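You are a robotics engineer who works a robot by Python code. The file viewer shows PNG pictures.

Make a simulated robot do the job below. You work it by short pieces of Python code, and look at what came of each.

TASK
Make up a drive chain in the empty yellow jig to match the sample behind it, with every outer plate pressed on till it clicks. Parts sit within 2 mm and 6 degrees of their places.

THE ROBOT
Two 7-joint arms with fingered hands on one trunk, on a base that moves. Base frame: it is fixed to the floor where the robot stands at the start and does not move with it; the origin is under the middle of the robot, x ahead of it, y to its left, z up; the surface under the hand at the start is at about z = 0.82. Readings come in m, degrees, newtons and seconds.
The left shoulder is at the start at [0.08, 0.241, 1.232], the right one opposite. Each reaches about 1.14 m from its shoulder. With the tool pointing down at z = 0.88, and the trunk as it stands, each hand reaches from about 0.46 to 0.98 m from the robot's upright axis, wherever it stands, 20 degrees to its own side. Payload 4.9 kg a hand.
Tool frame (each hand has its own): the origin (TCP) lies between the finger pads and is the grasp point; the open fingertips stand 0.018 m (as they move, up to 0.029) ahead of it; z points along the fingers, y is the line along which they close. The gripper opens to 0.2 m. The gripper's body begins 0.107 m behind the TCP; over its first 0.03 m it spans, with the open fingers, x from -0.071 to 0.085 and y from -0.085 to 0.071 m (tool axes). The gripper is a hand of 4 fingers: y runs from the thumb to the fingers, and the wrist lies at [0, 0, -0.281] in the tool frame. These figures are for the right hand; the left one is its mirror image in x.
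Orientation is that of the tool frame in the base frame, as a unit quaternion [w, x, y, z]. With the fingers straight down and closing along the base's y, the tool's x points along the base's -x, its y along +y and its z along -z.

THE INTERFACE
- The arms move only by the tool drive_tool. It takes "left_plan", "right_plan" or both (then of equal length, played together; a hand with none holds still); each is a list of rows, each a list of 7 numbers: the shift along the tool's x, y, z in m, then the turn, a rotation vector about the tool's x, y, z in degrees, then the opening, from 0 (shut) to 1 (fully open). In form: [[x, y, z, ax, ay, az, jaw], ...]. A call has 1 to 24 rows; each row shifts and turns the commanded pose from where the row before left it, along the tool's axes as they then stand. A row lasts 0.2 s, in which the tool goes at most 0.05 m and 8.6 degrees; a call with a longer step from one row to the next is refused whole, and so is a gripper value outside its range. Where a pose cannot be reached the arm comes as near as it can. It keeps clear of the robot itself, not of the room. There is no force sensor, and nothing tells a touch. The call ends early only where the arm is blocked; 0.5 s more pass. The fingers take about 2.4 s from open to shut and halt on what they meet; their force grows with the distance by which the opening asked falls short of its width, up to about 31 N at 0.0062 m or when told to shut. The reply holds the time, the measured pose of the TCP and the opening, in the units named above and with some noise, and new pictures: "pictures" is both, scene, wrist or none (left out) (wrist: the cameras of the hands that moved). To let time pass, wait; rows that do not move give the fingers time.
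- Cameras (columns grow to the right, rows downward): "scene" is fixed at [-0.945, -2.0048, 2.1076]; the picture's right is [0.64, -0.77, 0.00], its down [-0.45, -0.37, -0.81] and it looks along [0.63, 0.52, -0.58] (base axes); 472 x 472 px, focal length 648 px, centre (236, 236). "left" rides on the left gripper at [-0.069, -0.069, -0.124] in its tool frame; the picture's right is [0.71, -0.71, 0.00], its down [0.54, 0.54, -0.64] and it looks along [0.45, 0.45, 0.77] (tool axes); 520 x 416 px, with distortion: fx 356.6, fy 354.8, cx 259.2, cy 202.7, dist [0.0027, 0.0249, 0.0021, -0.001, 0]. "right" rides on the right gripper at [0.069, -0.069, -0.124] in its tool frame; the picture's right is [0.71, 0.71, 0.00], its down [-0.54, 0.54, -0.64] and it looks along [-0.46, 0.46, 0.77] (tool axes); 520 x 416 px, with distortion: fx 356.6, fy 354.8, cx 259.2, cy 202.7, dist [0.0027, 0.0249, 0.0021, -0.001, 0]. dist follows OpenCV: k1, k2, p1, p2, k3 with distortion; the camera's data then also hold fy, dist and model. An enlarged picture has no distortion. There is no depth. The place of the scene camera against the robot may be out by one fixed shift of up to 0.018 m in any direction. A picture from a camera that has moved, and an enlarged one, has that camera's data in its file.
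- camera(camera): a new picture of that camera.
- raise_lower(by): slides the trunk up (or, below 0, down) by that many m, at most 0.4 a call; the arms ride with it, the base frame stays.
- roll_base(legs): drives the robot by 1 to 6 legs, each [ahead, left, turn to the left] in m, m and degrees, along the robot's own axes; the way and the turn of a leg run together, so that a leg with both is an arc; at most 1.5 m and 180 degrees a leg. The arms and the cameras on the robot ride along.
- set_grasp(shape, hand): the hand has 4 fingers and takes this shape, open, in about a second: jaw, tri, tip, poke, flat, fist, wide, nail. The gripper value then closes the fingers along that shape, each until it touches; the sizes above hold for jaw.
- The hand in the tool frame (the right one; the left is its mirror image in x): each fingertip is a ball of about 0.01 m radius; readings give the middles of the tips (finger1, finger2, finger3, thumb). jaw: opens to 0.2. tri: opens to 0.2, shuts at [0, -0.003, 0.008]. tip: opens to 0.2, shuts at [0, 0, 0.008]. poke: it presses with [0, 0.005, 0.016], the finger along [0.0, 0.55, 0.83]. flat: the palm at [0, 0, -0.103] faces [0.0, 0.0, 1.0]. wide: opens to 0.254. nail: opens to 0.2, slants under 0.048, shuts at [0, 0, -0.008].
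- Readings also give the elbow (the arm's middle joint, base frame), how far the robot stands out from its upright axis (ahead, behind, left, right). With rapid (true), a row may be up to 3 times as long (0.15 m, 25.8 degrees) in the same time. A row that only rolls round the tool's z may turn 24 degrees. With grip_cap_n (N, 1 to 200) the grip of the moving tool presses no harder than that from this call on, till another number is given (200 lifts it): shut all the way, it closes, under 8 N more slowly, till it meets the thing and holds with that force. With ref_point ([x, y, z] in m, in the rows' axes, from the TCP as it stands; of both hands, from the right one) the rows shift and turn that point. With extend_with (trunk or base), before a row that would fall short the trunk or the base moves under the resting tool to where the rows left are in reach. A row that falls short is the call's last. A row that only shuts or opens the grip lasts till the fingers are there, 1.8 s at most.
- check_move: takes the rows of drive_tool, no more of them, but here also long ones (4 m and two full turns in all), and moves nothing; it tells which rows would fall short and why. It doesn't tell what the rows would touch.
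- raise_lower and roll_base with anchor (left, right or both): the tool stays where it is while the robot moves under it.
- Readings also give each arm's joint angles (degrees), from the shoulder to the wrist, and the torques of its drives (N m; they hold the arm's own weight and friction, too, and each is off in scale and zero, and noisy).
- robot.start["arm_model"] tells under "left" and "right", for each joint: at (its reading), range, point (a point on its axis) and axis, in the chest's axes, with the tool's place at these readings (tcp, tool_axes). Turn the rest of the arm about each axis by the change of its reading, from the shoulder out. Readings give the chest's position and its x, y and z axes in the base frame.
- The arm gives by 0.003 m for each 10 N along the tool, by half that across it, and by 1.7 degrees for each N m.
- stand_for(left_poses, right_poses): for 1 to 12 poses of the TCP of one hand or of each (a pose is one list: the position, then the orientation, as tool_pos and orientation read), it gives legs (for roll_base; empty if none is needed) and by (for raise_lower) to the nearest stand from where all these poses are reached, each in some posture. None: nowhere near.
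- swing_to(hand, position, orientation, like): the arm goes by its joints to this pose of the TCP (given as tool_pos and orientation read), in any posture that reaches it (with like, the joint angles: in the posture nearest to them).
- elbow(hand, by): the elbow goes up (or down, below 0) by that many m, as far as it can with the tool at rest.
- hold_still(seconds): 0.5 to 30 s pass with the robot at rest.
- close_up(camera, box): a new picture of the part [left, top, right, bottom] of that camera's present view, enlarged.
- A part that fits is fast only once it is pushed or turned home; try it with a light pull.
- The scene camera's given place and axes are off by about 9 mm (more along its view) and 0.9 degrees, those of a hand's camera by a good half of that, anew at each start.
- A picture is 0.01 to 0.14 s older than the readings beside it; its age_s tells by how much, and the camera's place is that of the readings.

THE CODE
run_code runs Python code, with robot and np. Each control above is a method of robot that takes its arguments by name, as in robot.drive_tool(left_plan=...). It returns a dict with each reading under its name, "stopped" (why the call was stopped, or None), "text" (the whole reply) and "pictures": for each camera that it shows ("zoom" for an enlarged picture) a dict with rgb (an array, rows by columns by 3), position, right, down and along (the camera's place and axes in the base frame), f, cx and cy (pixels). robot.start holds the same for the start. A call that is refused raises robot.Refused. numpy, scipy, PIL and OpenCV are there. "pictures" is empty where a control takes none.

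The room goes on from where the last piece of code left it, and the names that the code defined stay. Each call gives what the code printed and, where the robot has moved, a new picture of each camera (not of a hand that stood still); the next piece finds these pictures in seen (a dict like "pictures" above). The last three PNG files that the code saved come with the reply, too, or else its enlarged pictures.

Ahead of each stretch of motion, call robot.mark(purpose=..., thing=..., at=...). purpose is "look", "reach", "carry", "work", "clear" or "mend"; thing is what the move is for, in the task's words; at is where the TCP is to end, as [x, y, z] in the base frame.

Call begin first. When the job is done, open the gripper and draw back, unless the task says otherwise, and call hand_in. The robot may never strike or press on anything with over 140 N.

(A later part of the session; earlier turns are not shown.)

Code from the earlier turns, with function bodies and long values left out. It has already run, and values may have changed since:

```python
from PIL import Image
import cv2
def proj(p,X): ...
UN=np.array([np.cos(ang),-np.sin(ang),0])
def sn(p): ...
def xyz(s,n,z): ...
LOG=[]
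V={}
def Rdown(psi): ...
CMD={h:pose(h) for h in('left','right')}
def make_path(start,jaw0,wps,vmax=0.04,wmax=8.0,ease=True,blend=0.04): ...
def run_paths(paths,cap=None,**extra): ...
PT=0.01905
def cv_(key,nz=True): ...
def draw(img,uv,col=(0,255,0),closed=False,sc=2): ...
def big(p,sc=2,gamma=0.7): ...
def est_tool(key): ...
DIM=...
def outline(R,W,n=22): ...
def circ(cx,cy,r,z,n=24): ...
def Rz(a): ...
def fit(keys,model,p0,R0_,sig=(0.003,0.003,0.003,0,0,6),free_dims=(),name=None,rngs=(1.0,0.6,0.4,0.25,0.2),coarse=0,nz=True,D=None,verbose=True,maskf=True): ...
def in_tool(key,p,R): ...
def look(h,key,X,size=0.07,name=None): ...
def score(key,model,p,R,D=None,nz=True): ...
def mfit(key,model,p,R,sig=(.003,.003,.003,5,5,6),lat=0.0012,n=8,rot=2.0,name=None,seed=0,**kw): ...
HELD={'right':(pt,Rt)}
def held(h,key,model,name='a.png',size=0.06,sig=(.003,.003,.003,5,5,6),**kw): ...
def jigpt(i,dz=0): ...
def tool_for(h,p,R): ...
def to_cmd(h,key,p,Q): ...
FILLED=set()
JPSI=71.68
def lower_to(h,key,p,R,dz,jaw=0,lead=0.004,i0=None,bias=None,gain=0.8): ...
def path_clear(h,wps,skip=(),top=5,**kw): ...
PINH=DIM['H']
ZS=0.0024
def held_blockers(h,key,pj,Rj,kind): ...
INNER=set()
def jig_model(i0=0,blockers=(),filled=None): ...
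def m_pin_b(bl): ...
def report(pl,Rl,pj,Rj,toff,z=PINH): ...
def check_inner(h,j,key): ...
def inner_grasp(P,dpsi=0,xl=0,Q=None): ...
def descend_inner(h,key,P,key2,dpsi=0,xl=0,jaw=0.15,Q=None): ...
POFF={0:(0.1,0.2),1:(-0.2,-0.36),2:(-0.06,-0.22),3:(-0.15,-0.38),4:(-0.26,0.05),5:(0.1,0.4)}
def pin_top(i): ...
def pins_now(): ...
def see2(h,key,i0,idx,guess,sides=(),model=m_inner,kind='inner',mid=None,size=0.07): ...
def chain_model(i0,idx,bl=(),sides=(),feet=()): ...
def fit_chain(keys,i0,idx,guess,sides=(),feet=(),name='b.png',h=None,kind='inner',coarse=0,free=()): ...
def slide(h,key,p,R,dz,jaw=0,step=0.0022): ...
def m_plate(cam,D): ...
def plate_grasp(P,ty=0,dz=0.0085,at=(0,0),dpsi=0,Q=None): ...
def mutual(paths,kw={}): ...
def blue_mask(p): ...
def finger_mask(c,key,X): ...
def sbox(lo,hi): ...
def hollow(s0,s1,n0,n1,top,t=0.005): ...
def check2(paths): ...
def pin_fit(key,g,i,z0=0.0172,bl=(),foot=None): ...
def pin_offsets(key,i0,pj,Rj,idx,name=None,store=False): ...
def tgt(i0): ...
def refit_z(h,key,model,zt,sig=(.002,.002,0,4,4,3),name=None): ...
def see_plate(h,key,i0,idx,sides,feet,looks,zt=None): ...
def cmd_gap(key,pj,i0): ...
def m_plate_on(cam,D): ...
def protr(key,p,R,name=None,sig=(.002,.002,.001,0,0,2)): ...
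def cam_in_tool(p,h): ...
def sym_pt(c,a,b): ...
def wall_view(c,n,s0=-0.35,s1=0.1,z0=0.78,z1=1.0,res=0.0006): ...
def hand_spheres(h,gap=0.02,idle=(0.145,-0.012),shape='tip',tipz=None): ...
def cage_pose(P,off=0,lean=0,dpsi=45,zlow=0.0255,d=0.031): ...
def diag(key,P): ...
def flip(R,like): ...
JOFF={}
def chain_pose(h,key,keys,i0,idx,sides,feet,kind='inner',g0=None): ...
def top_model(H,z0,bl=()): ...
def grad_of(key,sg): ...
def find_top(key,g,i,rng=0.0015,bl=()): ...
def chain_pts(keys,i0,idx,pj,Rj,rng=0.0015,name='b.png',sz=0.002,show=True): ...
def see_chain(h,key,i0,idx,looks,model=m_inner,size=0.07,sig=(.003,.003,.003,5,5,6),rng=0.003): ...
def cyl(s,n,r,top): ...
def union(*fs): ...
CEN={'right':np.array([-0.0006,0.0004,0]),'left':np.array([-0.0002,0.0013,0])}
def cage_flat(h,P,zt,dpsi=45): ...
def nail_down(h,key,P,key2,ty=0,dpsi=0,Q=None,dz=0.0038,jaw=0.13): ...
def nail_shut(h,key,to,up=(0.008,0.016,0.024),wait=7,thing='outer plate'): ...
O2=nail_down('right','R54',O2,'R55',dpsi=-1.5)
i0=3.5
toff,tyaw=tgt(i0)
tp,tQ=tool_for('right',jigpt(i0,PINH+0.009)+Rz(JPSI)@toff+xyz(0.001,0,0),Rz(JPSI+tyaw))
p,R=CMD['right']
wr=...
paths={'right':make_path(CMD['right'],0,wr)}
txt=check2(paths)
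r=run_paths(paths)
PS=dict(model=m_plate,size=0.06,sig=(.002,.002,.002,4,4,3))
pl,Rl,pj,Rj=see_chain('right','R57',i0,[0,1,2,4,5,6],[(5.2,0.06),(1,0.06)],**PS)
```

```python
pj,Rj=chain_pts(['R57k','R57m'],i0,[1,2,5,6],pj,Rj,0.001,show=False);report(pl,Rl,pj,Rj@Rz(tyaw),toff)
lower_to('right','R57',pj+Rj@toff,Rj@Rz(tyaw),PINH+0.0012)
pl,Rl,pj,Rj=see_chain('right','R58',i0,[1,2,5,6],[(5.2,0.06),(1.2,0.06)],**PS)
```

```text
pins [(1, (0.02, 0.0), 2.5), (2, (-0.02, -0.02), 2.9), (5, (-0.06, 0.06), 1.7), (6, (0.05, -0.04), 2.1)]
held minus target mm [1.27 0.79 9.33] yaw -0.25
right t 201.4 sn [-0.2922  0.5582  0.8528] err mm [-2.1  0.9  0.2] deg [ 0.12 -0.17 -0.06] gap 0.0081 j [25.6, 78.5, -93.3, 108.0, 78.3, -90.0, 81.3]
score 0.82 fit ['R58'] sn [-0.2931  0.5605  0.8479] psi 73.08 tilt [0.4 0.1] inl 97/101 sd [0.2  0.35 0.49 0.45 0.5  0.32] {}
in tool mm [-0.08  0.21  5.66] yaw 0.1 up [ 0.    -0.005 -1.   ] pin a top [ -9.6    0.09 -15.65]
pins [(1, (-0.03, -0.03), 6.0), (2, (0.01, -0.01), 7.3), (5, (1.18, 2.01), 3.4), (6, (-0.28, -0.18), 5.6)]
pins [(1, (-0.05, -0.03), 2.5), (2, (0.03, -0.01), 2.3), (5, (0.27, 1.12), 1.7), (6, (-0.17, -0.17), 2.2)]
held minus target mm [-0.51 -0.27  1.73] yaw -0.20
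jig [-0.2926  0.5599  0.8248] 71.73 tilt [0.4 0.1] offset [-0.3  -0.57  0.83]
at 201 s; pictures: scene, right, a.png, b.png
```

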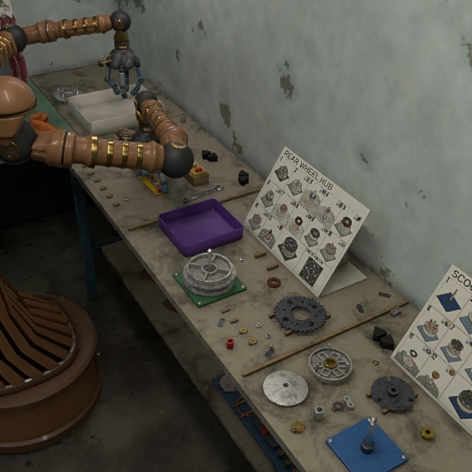

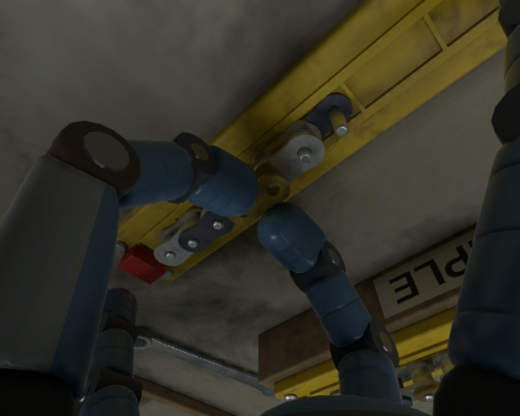

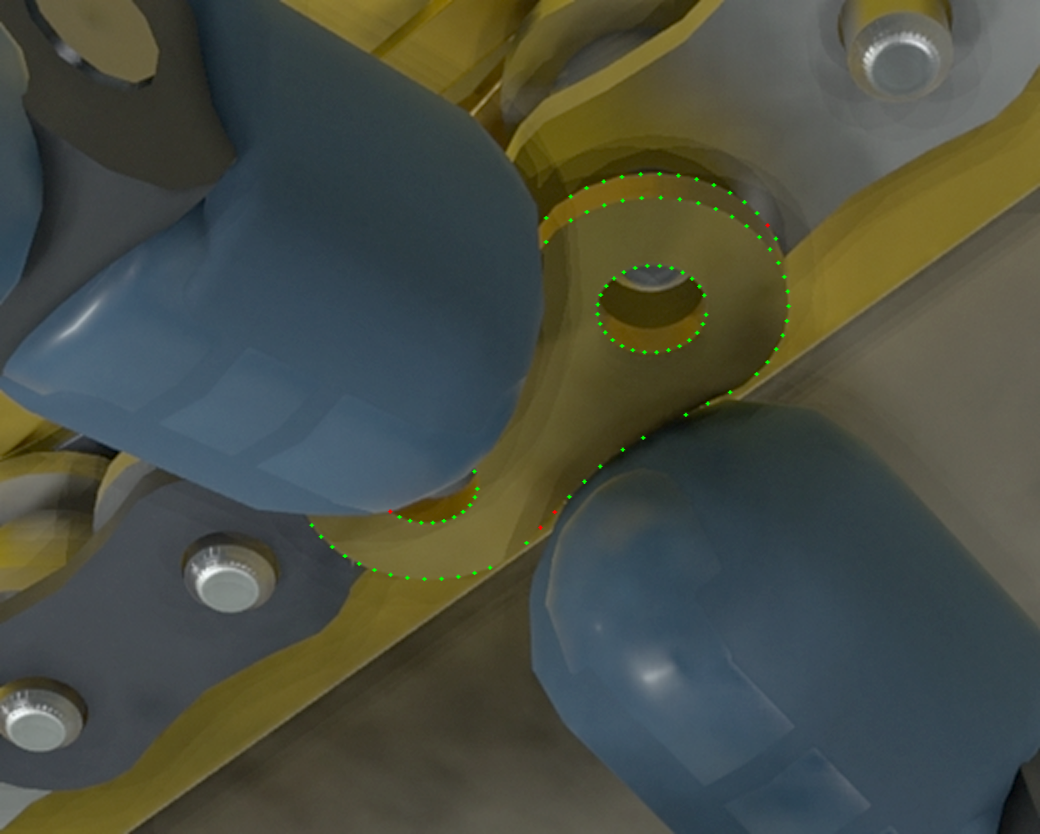

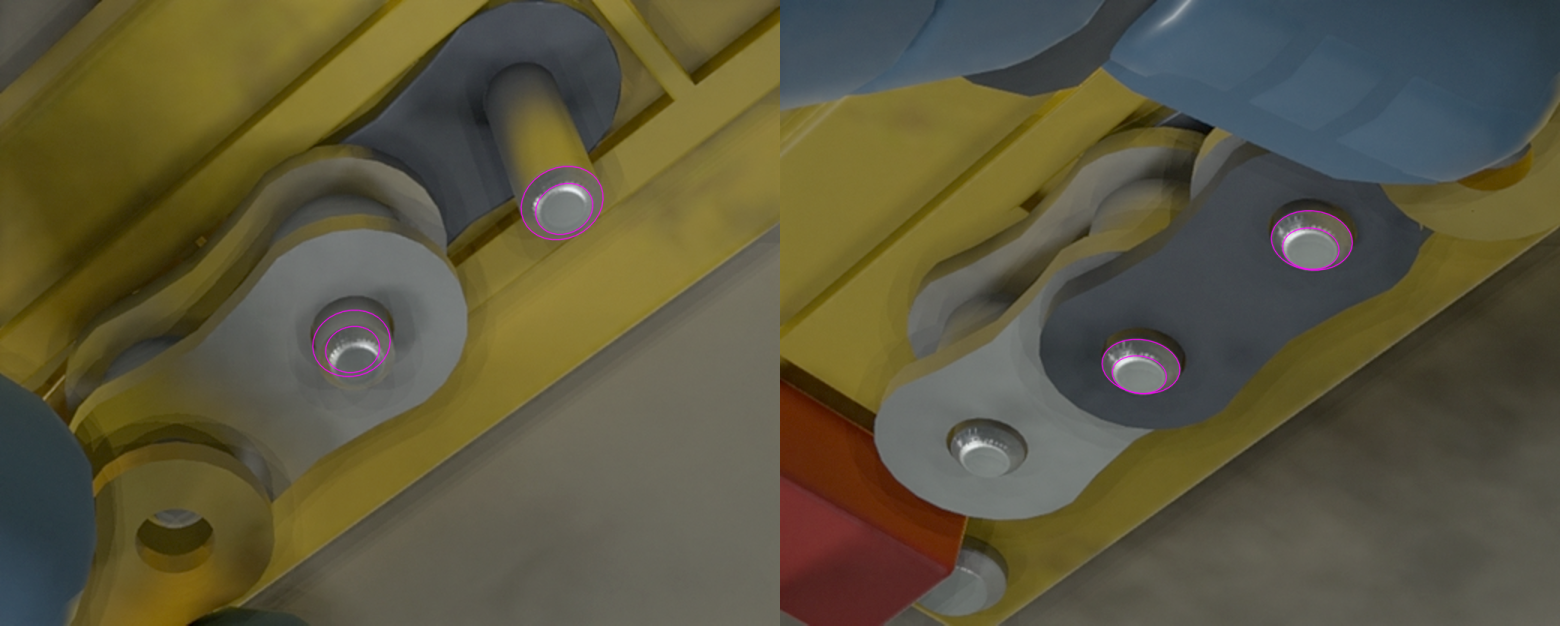

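```python
pj,Rj=chain_pts(['R58k','R58m'],i0,[1,2,6],pj,Rj,0.001,show=False);report(pl,Rl,pj,Rj@Rz(tyaw),toff)
robot.mark(purpose='work',thing='brass outer plate onto its pins',at=list(CMD['right'][0]-[0,0,0.006]))
e=Rj.T@(pl-pj)-toff
r=slide('right','R58',pj+Rj@(toff+np.r_[e[:2]*0.3,0]),Rj@Rz(tyaw),PINH-0.0022,step=0.0014);print(r['right_fingertips'],r['right_joint torques'])
pl,Rl,pj,Rj=see_chain('right','R59',i0,[1,2,6],[(5.2,0.06),(1.2,0.06)],**PS)
```

```text
pins [(1, (-0.04, -0.02), 2.5), (2, (0.05, 0.03), 2.3), (6, (-0.01, -0.01), 2.1)]
held minus target mm [-0.29 -0.07  1.97] yaw -0.12
right t 202.2 sn [-0.2904  0.5598  0.8537] err mm [-0.   1.9  5.3] deg [-0.23 -0.02 -0.18] gap 0.0089 j [25.1, 78.6, -93.4, 107.5, 78.1, -90.4, 81.3]
[[0.122, 0.0006, 0.0039], [0.0001, 0.0154, -0.0078], [-0.1204, -0.0001, 0.0038], [0.0004, -0.0139, -0.0072]] [-1.39, 30.01, 9.98, 4.13, -0.12, 0.23, -0.03]
score 0.84 fit ['R59'] sn [-0.2928  0.5625  0.8478] psi 72.94 tilt [-0.1  1.7] inl 100/103 sd [0.2  0.36 0.49 0.45 0.46 0.31] {}
in tool mm [-0.24  0.43  5.39] yaw 0.3 up [-0.003  0.026 -1.   ] pin a top [ -9.84   0.93 -15.88]
pins [(1, (-0.01, -0.03), 5.6), (2, (0.02, 0.04), 6.9), (6, (-0.01, -0.01), 4.6)]
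pins [(1, (-0.04, -0.03), 2.5), (2, (0.05, 0.04), 2.3), (6, (-0.01, -0.01), 2.1)]
held minus target mm [-0.17 -1.17  1.47] yaw -0.24
jig [-0.2927  0.561   0.825 ] 71.64 tilt [-0.1  1.7] offset [0.05 0.14 4.47]
at 202 s; pictures: scene, a.png, b.png
```

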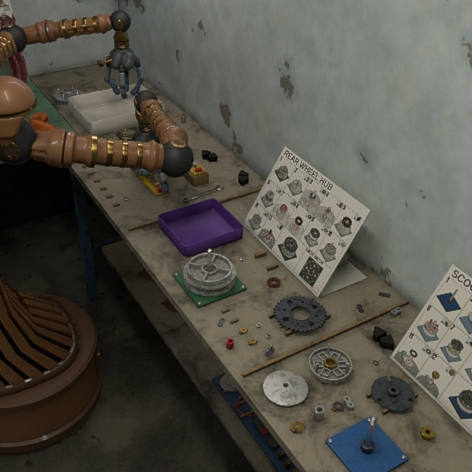

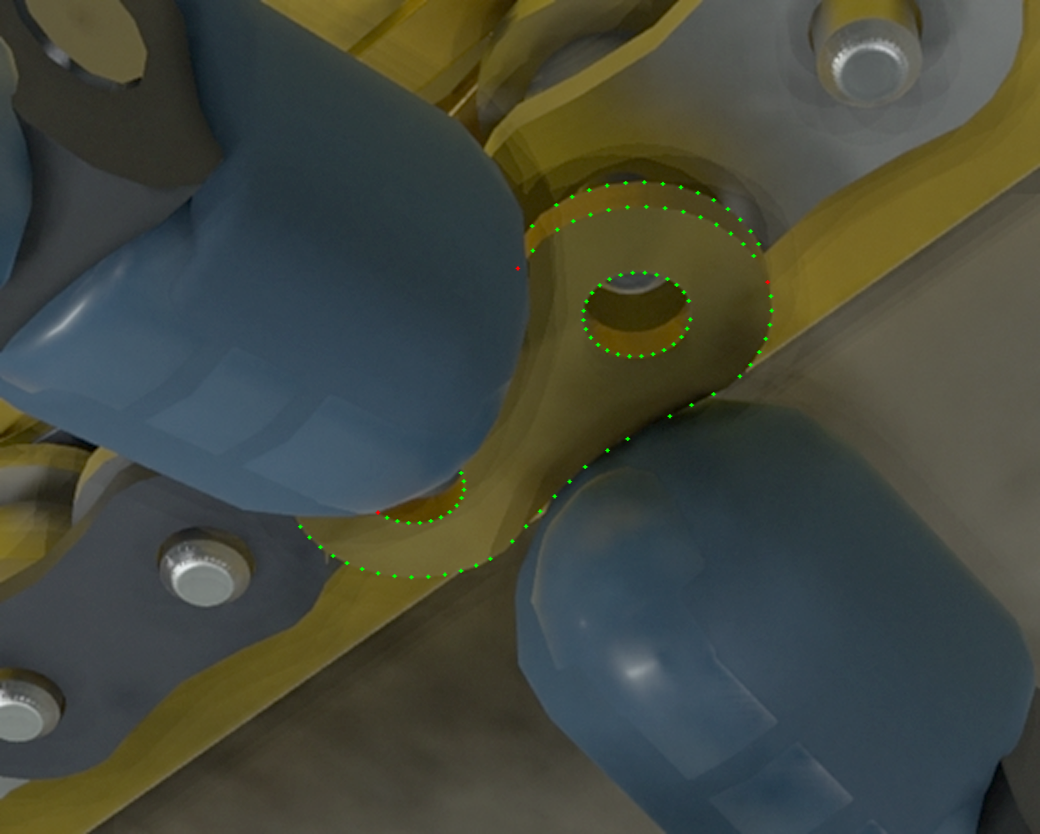

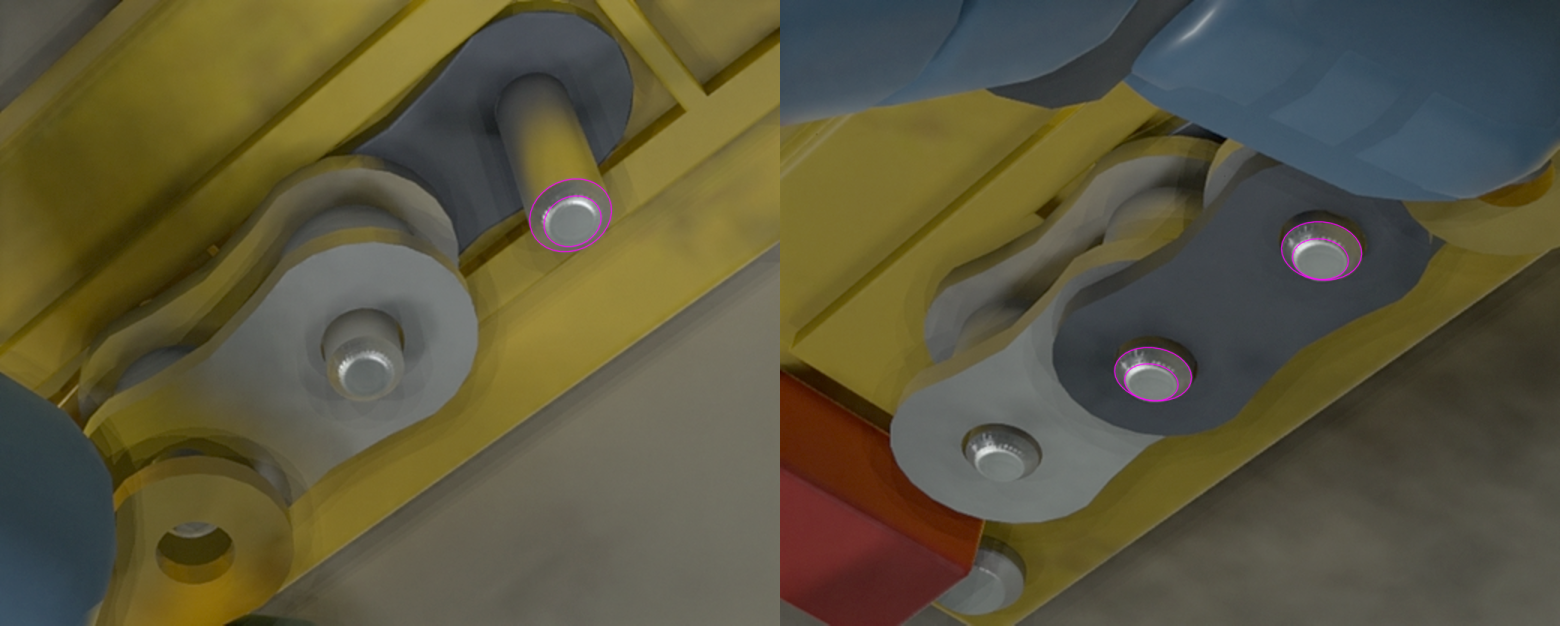

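```python
print(LOG[-1]['right_joint torques'],LOG[-2]['right_joint torques'],LOG[-3]['right_joint torques'])
def overlay(key,pj,Rj,i0,name,extra=()):
    c=cv_(key);im=big(V[key]);P,N=outline(DIM['iR'],DIM['iW'],30)
    for j in INNER:
        o=tgt(2*j+0.5)[0]
        for z,col in((ZS+0.0144,(0,255,0)),(ZS,(255,255,0))):
            X=pj+(np.c_[P,np.full(len(P),z)]+[(2*j+0.5-i0)*PT,0,0]+o)@Rj.T
            for u,v in proj(c,X): cv2.circle(im,(int(u*2),int(v*2)),1,col,-1)
    for i in pins_now():
        o=np.array(POFF.get(i,(0,0)))*1e-3;g=pj+Rj@[(i-i0)*PT+o[0],o[1],0];draw(im,proj(c,circ(g[0],g[1],DIM['rt'],g[2]+pin_top(i),24)[0]),(255,0,255),True)
    for y in(-DIM['sw'],DIM['sw'],-DIM['pw'],DIM['pw']):
        X=pj+np.c_[np.linspace(-i0*PT,(13-i0)*PT,150),np.full(150,y),np.full(150,DIM['pd'])]@Rj.T
        for u,v in proj(c,X): cv2.circle(im,(int(u*2),int(v*2)),1,(0,255,255),-1)
    Image.fromarray(im).save(name)
overlay('R59',pj,Rj,i0,'a.png');overlay('R59k',pj,Rj,i0,'b.png');overlay('R59m',pj,Rj,i0,'c.png')
```

```text
[-1.39, 30.01, 9.98, 4.13, -0.12, 0.23, -0.03] [-0.6, 33.71, 15.45, 6.15, 0.48, -0.11, -0.23] [-0.72, 33.29, 14.42, 5.74, 0.46, -0.08, -0.23]
at 202 s; pictures: a.png, b.png, c.png
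```

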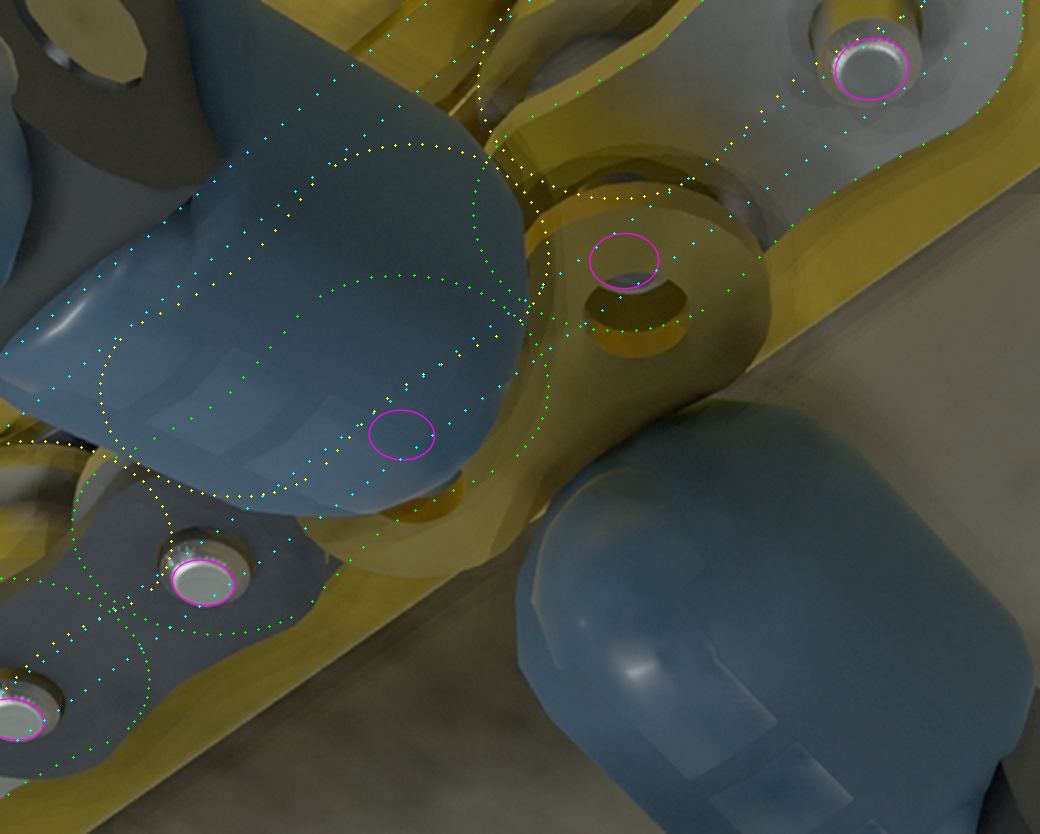

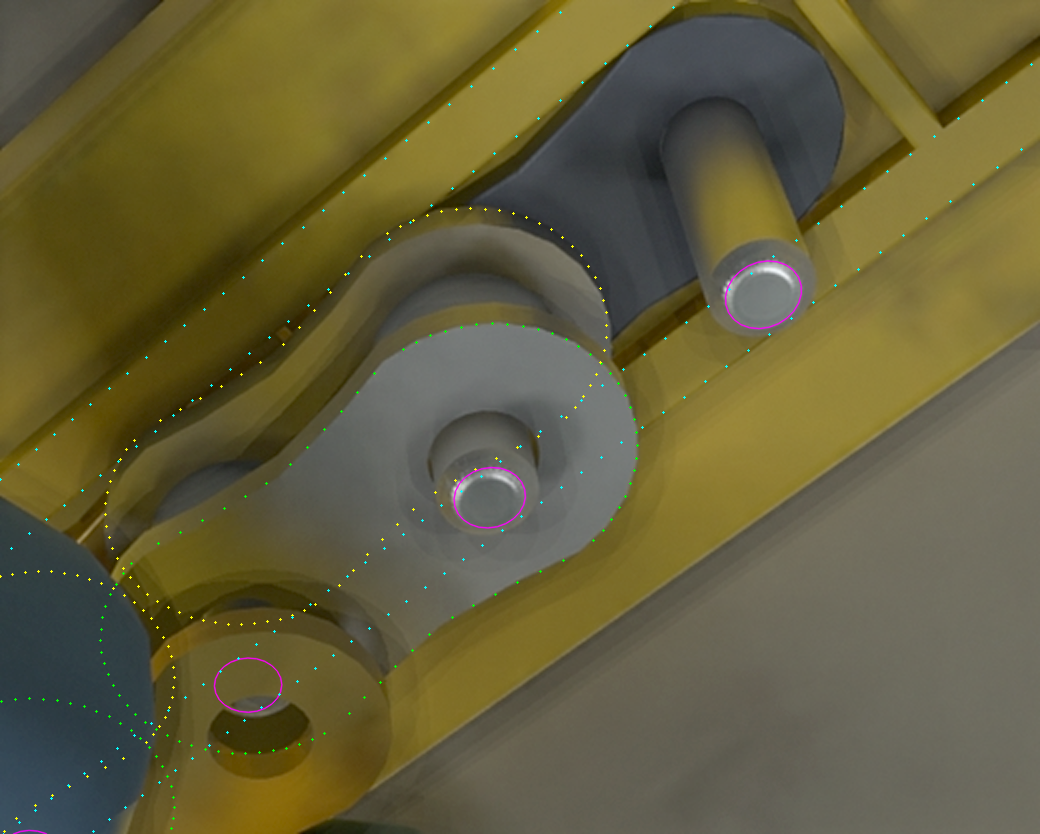

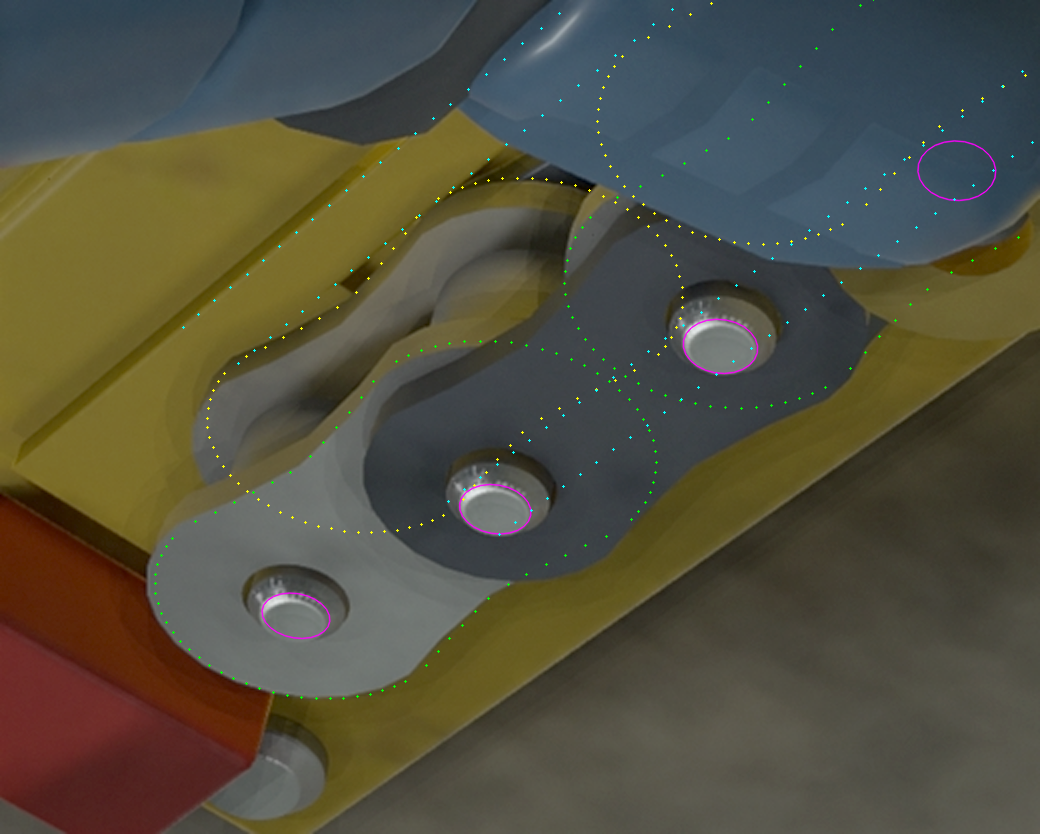

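```python
def chain_blockers(i0):
    bl=[(np.array([(i-i0)*PT,0,z]),0.0042) for k in FILLED for i in(2*k-1,2*k) for z in(0.006,0.012,0.018)]
    return bl+[(np.array([(2*j+x-i0)*PT,0,z]),0.0105) for j in INNER for x in(0,0.5,1) for z in(0.006,0.013)]
look('right','R59q',jigpt(8.2,0.002),0.09);look('right','R59r',jigpt(-0.8,0.004),0.06,'c.png')
mj=jig_model(i0,chain_blockers(i0)+held_blockers('right','R59',pj,Rj,'plate'))
for dz in(0,0.0012):
    g=pj+(pj-cv_('R59')['position'])/(pj-cv_('R59')['position'])[2]*dz
    q=fit(['R59k','R59m','R59q'],mj,g,Rj,sig=(.002,.002,.003,0,0,1),rngs=(0.6,0.4,0.25,0.2),name='a.png');report(pl,Rl,*q,toff)
q=fit(['R59k','R59q','R59m'],mj,*q,sig=(.002,.002,.003,0,0,1),rngs=(0.2,),name='b.png')
for k in('R40','R41','R42','R43','R57','R58','R59'):
    print(k,'cmd z %.4f'%V[k]['cmd'][0][2],'est tool z %.4f'%est_tool(k)[0][2],'read',V[k]['state']['right_tool_pos'][2])
```

```text
fit ['R59k', 'R59m', 'R59q'] sn [-0.2922  0.5605  0.8259] psi 71.67 tilt [0. 0.] inl 185/215 sd [0.04 0.05 0.1  0.02] {}
held minus target mm [-0.64 -1.69  0.57] yaw 1.27
fit ['R59k', 'R59m', 'R59q'] sn [-0.2921  0.5605  0.826 ] psi 71.67 tilt [0. 0.] inl 197/217 sd [0.05 0.03 0.11 0.02] {}
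held minus target mm [-0.73 -1.75  0.44] yaw 1.27
fit ['R59k', 'R59q', 'R59m'] sn [-0.2921  0.5605  0.826 ] psi 71.67 tilt [0. 0.] inl 197/217 sd [0.05 0.03 0.11 0.02] {}
R40 cmd z 0.8641 est tool z 0.8642 read 0.8647
R41 cmd z 0.8541 est tool z 0.8548 read 0.8545
R42 cmd z 0.8511 est tool z 0.8520 read 0.852
R43 cmd z 0.8483 est tool z 0.8491 read 0.8507
R57 cmd z 0.8607 est tool z 0.8615 read 0.8604
R58 cmd z 0.8526 est tool z 0.8535 read 0.8528
R59 cmd z 0.8484 est tool z 0.8532 read 0.8537
at 202 s; pictures: c.png, a.png, b.png
```

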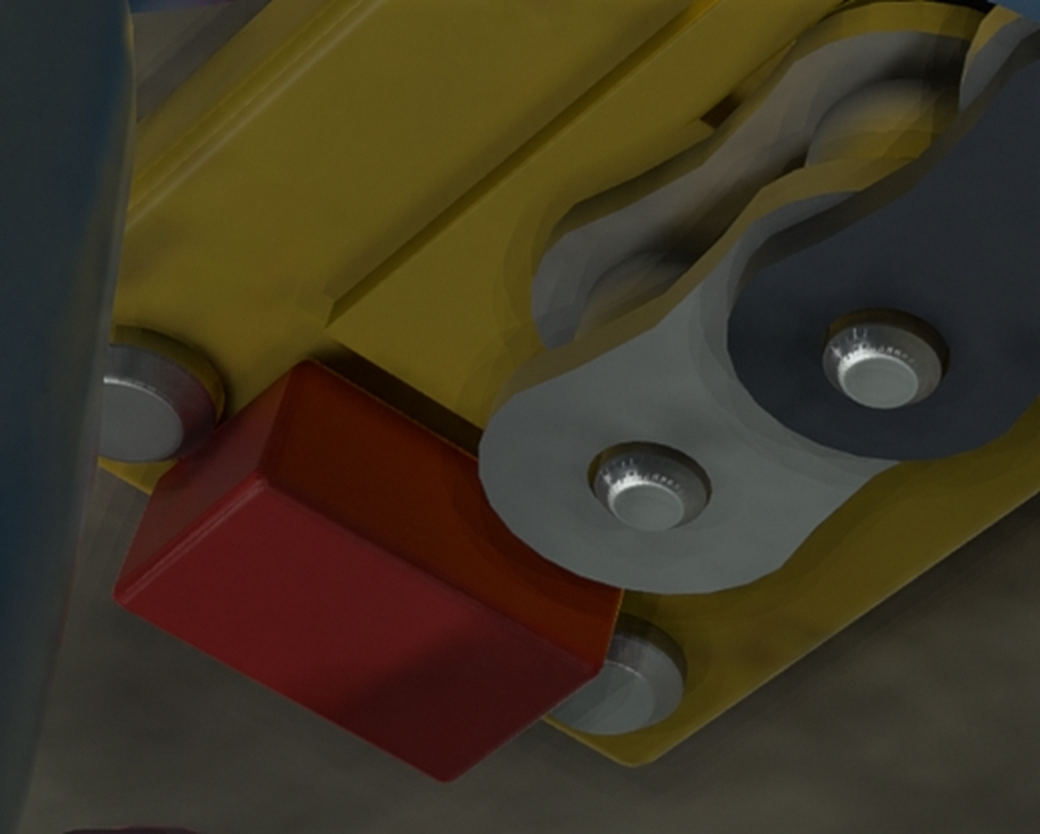

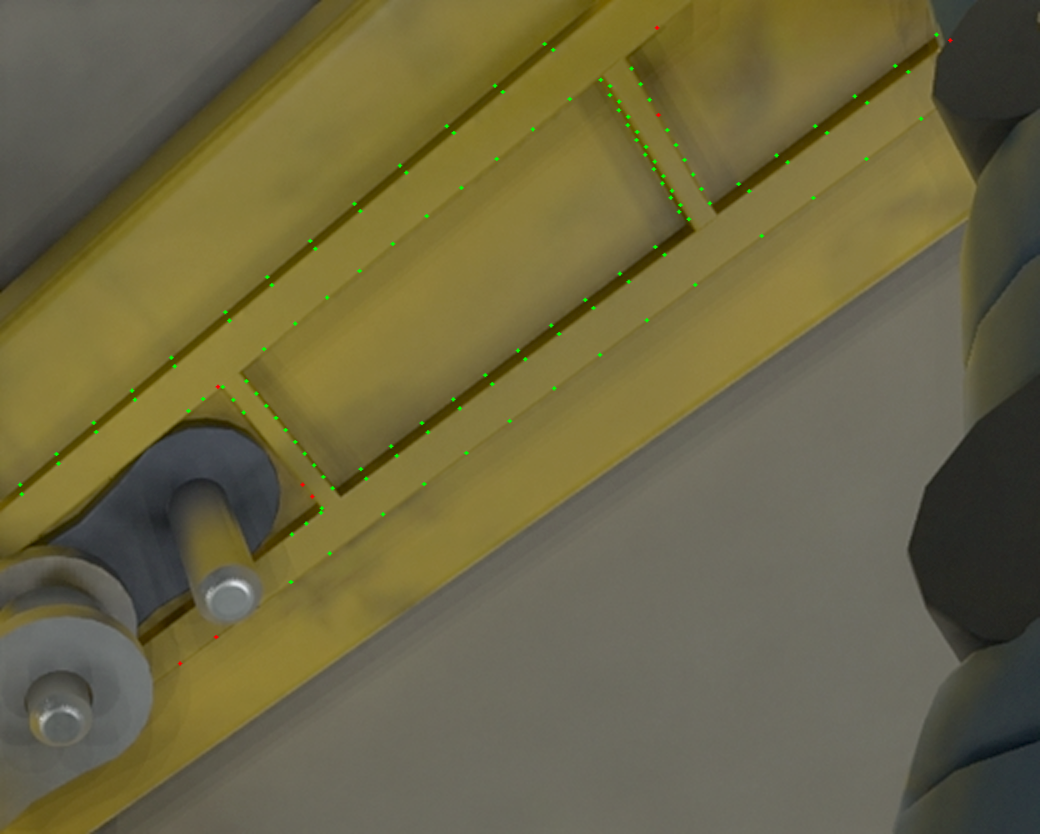

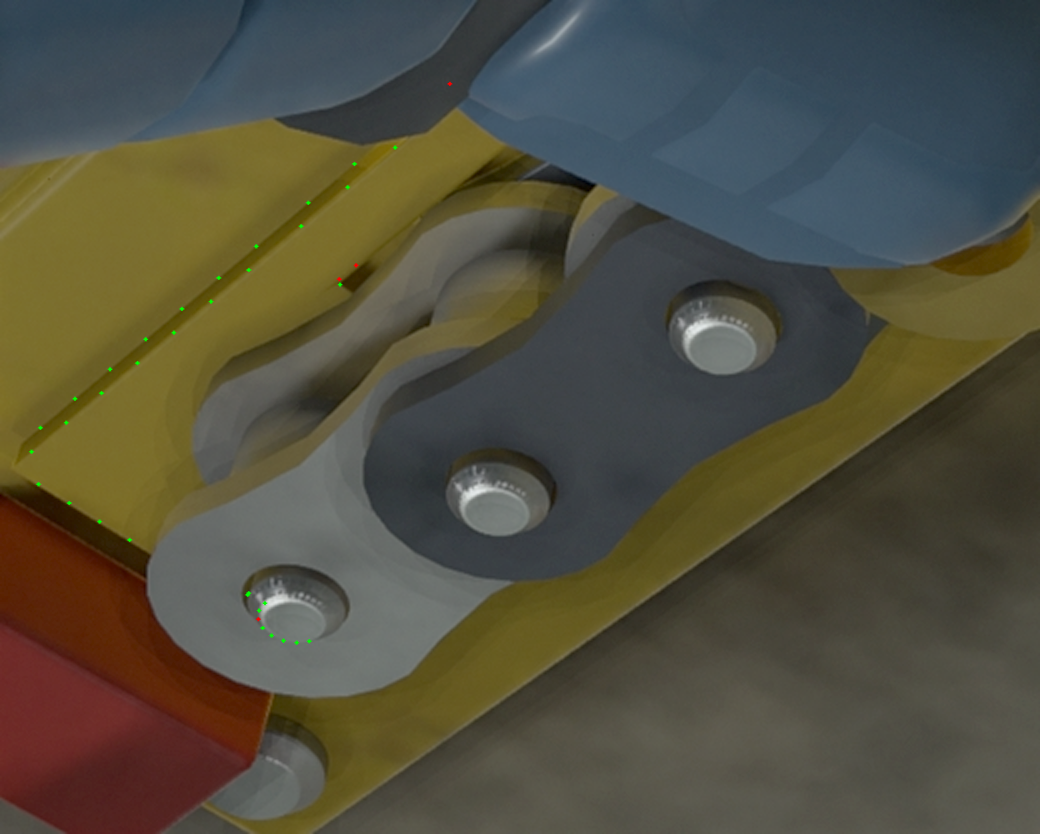

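```python
def jig_fit(keys,i0,g,h=None,key=None,kind=None,name=None,coarse=0.0,verbose=True):
    bl=chain_blockers(i0)+(held_blockers(h,key,g,Rz(JPSI),kind) if kind else [])
    mj=jig_model(i0,bl);best=None;cam=cv_(keys[0])['position'];d=(g-cam)/(g-cam)[2]
    if coarse: g=fit(keys,mj,g,Rz(JPSI),sig=(.002,.002,0,0,0,0),rngs=(0.6,),coarse=coarse,verbose=False)[0]
    for dz in(0,0.0012,-0.0012,0.0024,-0.0024):
        q=fit(keys,mj,g+d*dz,Rz(JPSI),sig=(.002,.002,.004,0,0,1),rngs=(0.8,0.5,0.3,0.2),verbose=False);sc=np.mean([score(k,mj,*q) for k in keys])
        if best is None or sc>best[0]: best=(sc,q)
    if verbose: print('score %.2f'%best[0],end=' ')
    return fit(keys[::-1],mj,*best[1],sig=(.002,.002,.004,0,0,1),rngs=(0.25,0.2),name=name,verbose=verbose)
def offs(keys,i0,pj,Rj,idx,rng=0.001):
    out={}
    for i in idx:
        g=pj+Rj@[(i-i0)*PT,0,0];o=np.r_[POFF.get(i,(0,0)),0]*1e-3
        for k in keys:
            p,sc=find_top(k,g+Rj@o,i,rng)
            if p is not None: out[i]=np.round((Rj.T@(p-g))[:2]*1e3,2);break
    print(keys[0],{i:tuple(v.tolist()) for i,v in out.items()});return out
q59=jig_fit(['R59q','R59k','R59m','R59r'],i0,q[0]);offs(['R59k','R59m'],i0,*q59,[0,1,2,5,6])
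q58=jig_fit(['R58k','R58m','R58_n'],i0,xyz(-0.2922,0.5595,0.8258));offs(['R58k','R58m'],i0,*q58,[0,1,2,5,6])
q57=jig_fit(['R57k','R57m','R57_n'],i0,xyz(-0.2922,0.5595,0.8258));offs(['R57k','R57m'],i0,*q57,[0,1,2,5,6])
q35=jig_fit(['L35','L35k','L35_n'],4.5,xyz(-0.2718,0.5564,0.8245),name='a.png');offs(['L35k','L35'],4.5,*q35,[0,1,2,3,4,5,6])
INNER.discard(2)
q47=jig_fit(['R47k','R47','R47_n'],1.5,xyz(-0.3295,0.5596,0.8252),name='b.png');offs(['R47','R47k'],1.5,*q47,[1,2,3,4,5,6])
INNER.add(2)
```

```text
score 0.40 fit ['R59r', 'R59m', 'R59k', 'R59q'] sn [-0.2921  0.5605  0.826 ] psi 71.67 tilt [0. 0.] inl 219/250 sd [0.04 0.03 0.07 0.01] {}
R59k {0: (0.94, 0.34), 1: (0.49, -0.45), 2: (0.52, -0.61), 5: (-0.15, 0.3), 6: (-0.17, 0.25)}
score 0.38 fit ['R58_n', 'R58m', 'R58k'] sn [-0.2925  0.5596  0.8254] psi 71.69 tilt [0. 0.] inl 235/272 sd [0.04 0.05 0.1  0.02] {}
R58k {0: (0.86, 0.38), 1: (0.55, -0.43), 2: (0.57, -0.59), 5: (0.51, 1.53), 6: (0.08, 0.27)}
score 0.34 fit ['R57_n', 'R57m', 'R57k'] sn [-0.2923  0.5595  0.8258] psi 71.79 tilt [0. 0.] inl 226/255 sd [0.05 0.07 0.12 0.02] {}
R57k {0: (0.92, 0.39), 1: (0.49, -0.45), 2: (0.46, -0.63), 5: (-0.1, 0.13), 6: (-0.04, 0.23)}
score 0.14 fit ['L35_n', 'L35k', 'L35'] sn [-0.2711  0.5567  0.8255] psi 71.92 tilt [0. 0.] inl 166/192 sd [0.06 0.16 0.2  0.03] {}
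L35k {1: (1.25, -0.46), 2: (1.31, -0.54), 3: (0.38, -0.46), 4: (0.82, 0.24), 5: (0.28, 0.32), 6: (0.06, 0.33)}
score 0.12 fit ['R47_n', 'R47', 'R47k'] sn [-0.3295  0.5597  0.8251] psi 71.57 tilt [0. 0.] inl 187/195 sd [0.09 0.08 0.33 0.05] {}
R47 {1: (0.32, -0.51), 2: (0.48, -0.5), 3: (0.39, 0.44), 4: (0.31, -0.11), 5: (0.27, 0.38)}
at 202 s; pictures: a.png, b.png
```

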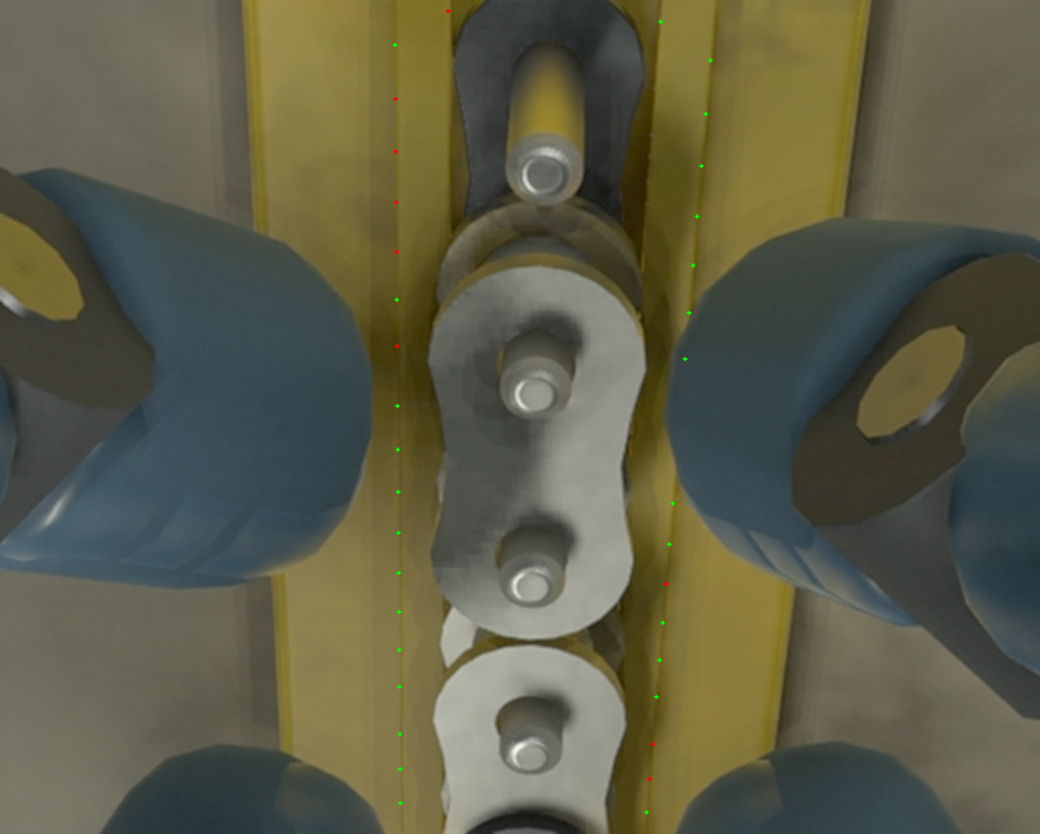

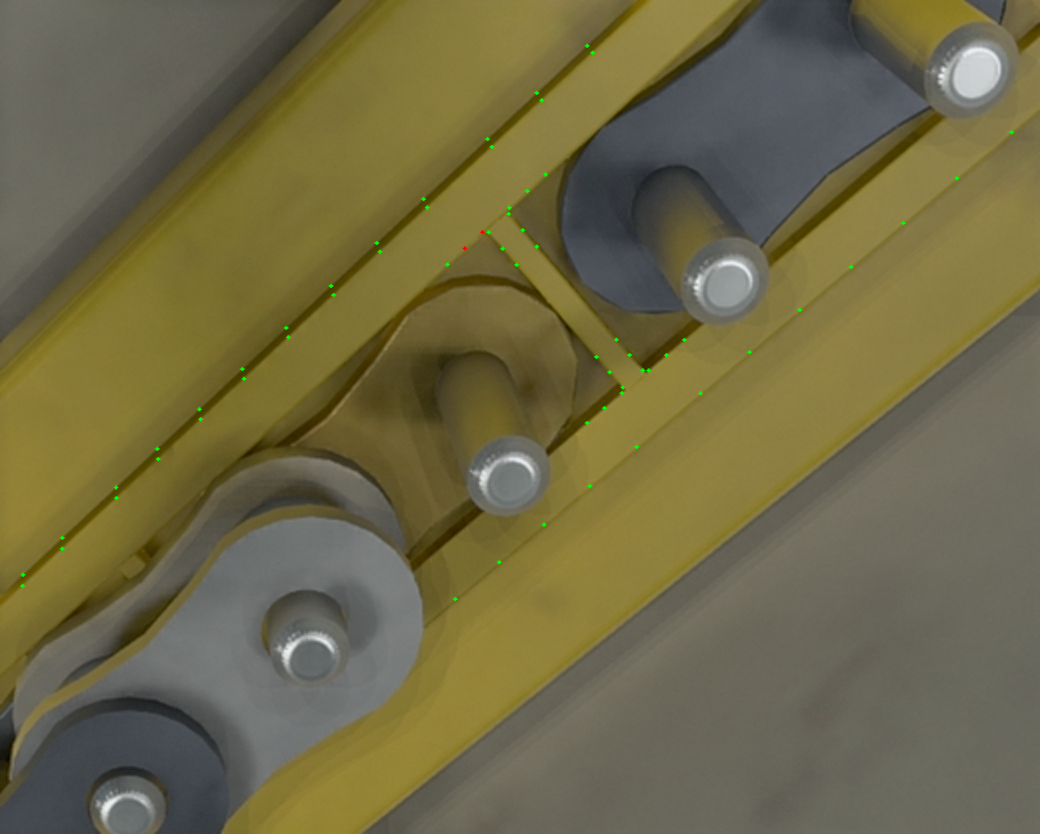

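```python
POFF.update({0:(0,0),1:(0.45,-0.45),2:(0.48,-0.58),3:(0.25,-0.55),4:(0.25,-0.22),5:(-0.05,0.28),6:(-0.05,0.27)});toff,tyaw=tgt(i0)
pl,Rl=refit_z('right','R59',m_plate,0.0058);report(pl,Rl,q59[0],q59[1]@Rz(tyaw),toff)
H59=HELD['right']
t,Q=est_tool('R58');P58=mfit('R58',m_plate,t+Q@H59[0],Q@H59[1],sig=(.002,.002,.002,4,4,3));HELD['right']=in_tool('R58',*P58);P58=refit_z('right','R58',m_plate,0.0058);report(*P58,q58[0],q58[1]@Rz(tyaw),toff)
HELD['right']=H59
tp,tQ=to_cmd('right','R58',*tool_for('right',q58[0]+q58[1]@toff+[0,0,PINH+0.0008],q58[1]@Rz(tyaw)));print('shift',np.round(sn(tp-CMD['right'][0])*1e3,2))
robot.mark(purpose='mend',thing='brass outer plate resting on the pin tops',at=list(tp))
p,R=CMD['right']
r=run_paths({'right':[(np.r_[p[:2],tp[2]+0.0004],R,0),(tp+[0,0,0.0004],tQ,0),(tp,tQ,0)]});print(r['right_joint torques'])
def see_plate(h,key,i0,looks,idx=(),zt=0.0058):
    pl,Rl=held(h,key,m_plate,sig=(.002,.002,.002,4,4,3));keys=[]
    if zt: pl,Rl=refit_z(h,key,m_plate,zt)
    for n_,(i,sz) in enumerate(looks):
        keys.append(key+'kmqr'[n_]);look(h,keys[-1],jigpt(i,0.006)+JOFF.get(h,0),sz)
    pj,Rj=jig_fit(keys,i0,jigpt(i0,0.001)+JOFF.get(h,0),h,key,'plate',name='b.png',coarse=0.003);JOFF[h]=(pj-jigpt(i0,0.001))*[1,1,0]
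    toff,tyaw=tgt(i0);report(pl,Rl,pj,Rj@Rz(tyaw),toff);print('tilt',np.round(np.degrees(np.arcsin(Rl[2,:2])),1),'offset',cmd_gap(key,pj,i0))
    if idx: offs([key]+keys,i0,pj,Rj,idx)
    return pl,Rl,pj,Rj
LK=[(8.2,0.09),(5.2,0.06),(-0.5,0.07)]
pl,Rl,pj,Rj=see_plate('right','R60',i0,LK,[1,2,5,6])
```

```text
fit ['R59'] sn [-0.2931  0.5628  0.8473] psi 72.75 tilt [-0.4  1.5] inl 99/103 sd [0.03 0.03 0.18 0.44 0.22] {}
[-0.48  0.68  5.8 ]
held minus target mm [-1.31 -1.89  0.06] yaw 0.09
score 0.82 fit ['R58'] sn [-0.2931  0.5605  0.8479] psi 73.08 tilt [0.4 0.1] inl 97/101 sd [0.2  0.35 0.49 0.45 0.5  0.32] {}
fit ['R58'] sn [-0.2932  0.5605  0.8477] psi 73.02 tilt [ 0.3 -0. ] inl 97/101 sd [0.03 0.02 0.18 0.47 0.23] {}
[-0.16  0.29  5.8 ]
held minus target mm [-1.03 -0.53  1.06] yaw 0.34
shift [ 1.11 -1.03  3.9 ]
right t 203.0 sn [-0.2899  0.5583  0.8539] err mm [-0.7  1.4  1.6] deg [-0.01  0.02 -0.02] gap 0.0082 j [25.3, 78.6, -93.6, 108.9, 76.8, -90.2, 82.4]
[-0.67, 32.83, 14.19, 6.38, 0.16, 0.14, -0.16]
score 0.85 fit ['R60'] sn [-0.2922  0.5608  0.8485] psi 73.13 tilt [ 0.2 -1. ] inl 100/103 sd [0.2  0.35 0.47 0.43 0.5  0.3 ] {}
in tool mm [-0.1   0.29  5.63] yaw 0.1 up [-0.005  0.002 -1.   ] pin a top [ -9.74   0.32 -15.64]
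fit ['R60'] sn [-0.2923  0.561   0.8484] psi 73.05 tilt [ 0.1 -1.1] inl 99/103 sd [0.03 0.02 0.17 0.46 0.21] {}
[-0.2   0.39  5.8 ]
score 0.36 fit ['R60q', 'R60m', 'R60k'] sn [-0.2924  0.5604  0.8262] psi 71.69 tilt [0. 0.] inl 198/230 sd [0.04 0.03 0.08 0.02] {}
held minus target mm [-0.15 -0.13  0.83] yaw 0.37
tilt [ 0.1 -1.1] offset [-0.83  0.11  0.34]
R60 {1: (0.51, -0.39), 2: (0.54, -0.52), 5: (-0.08, 0.44), 6: (-0.1, 0.3)}
at 203 s; pictures: scene, a.png, b.png
```

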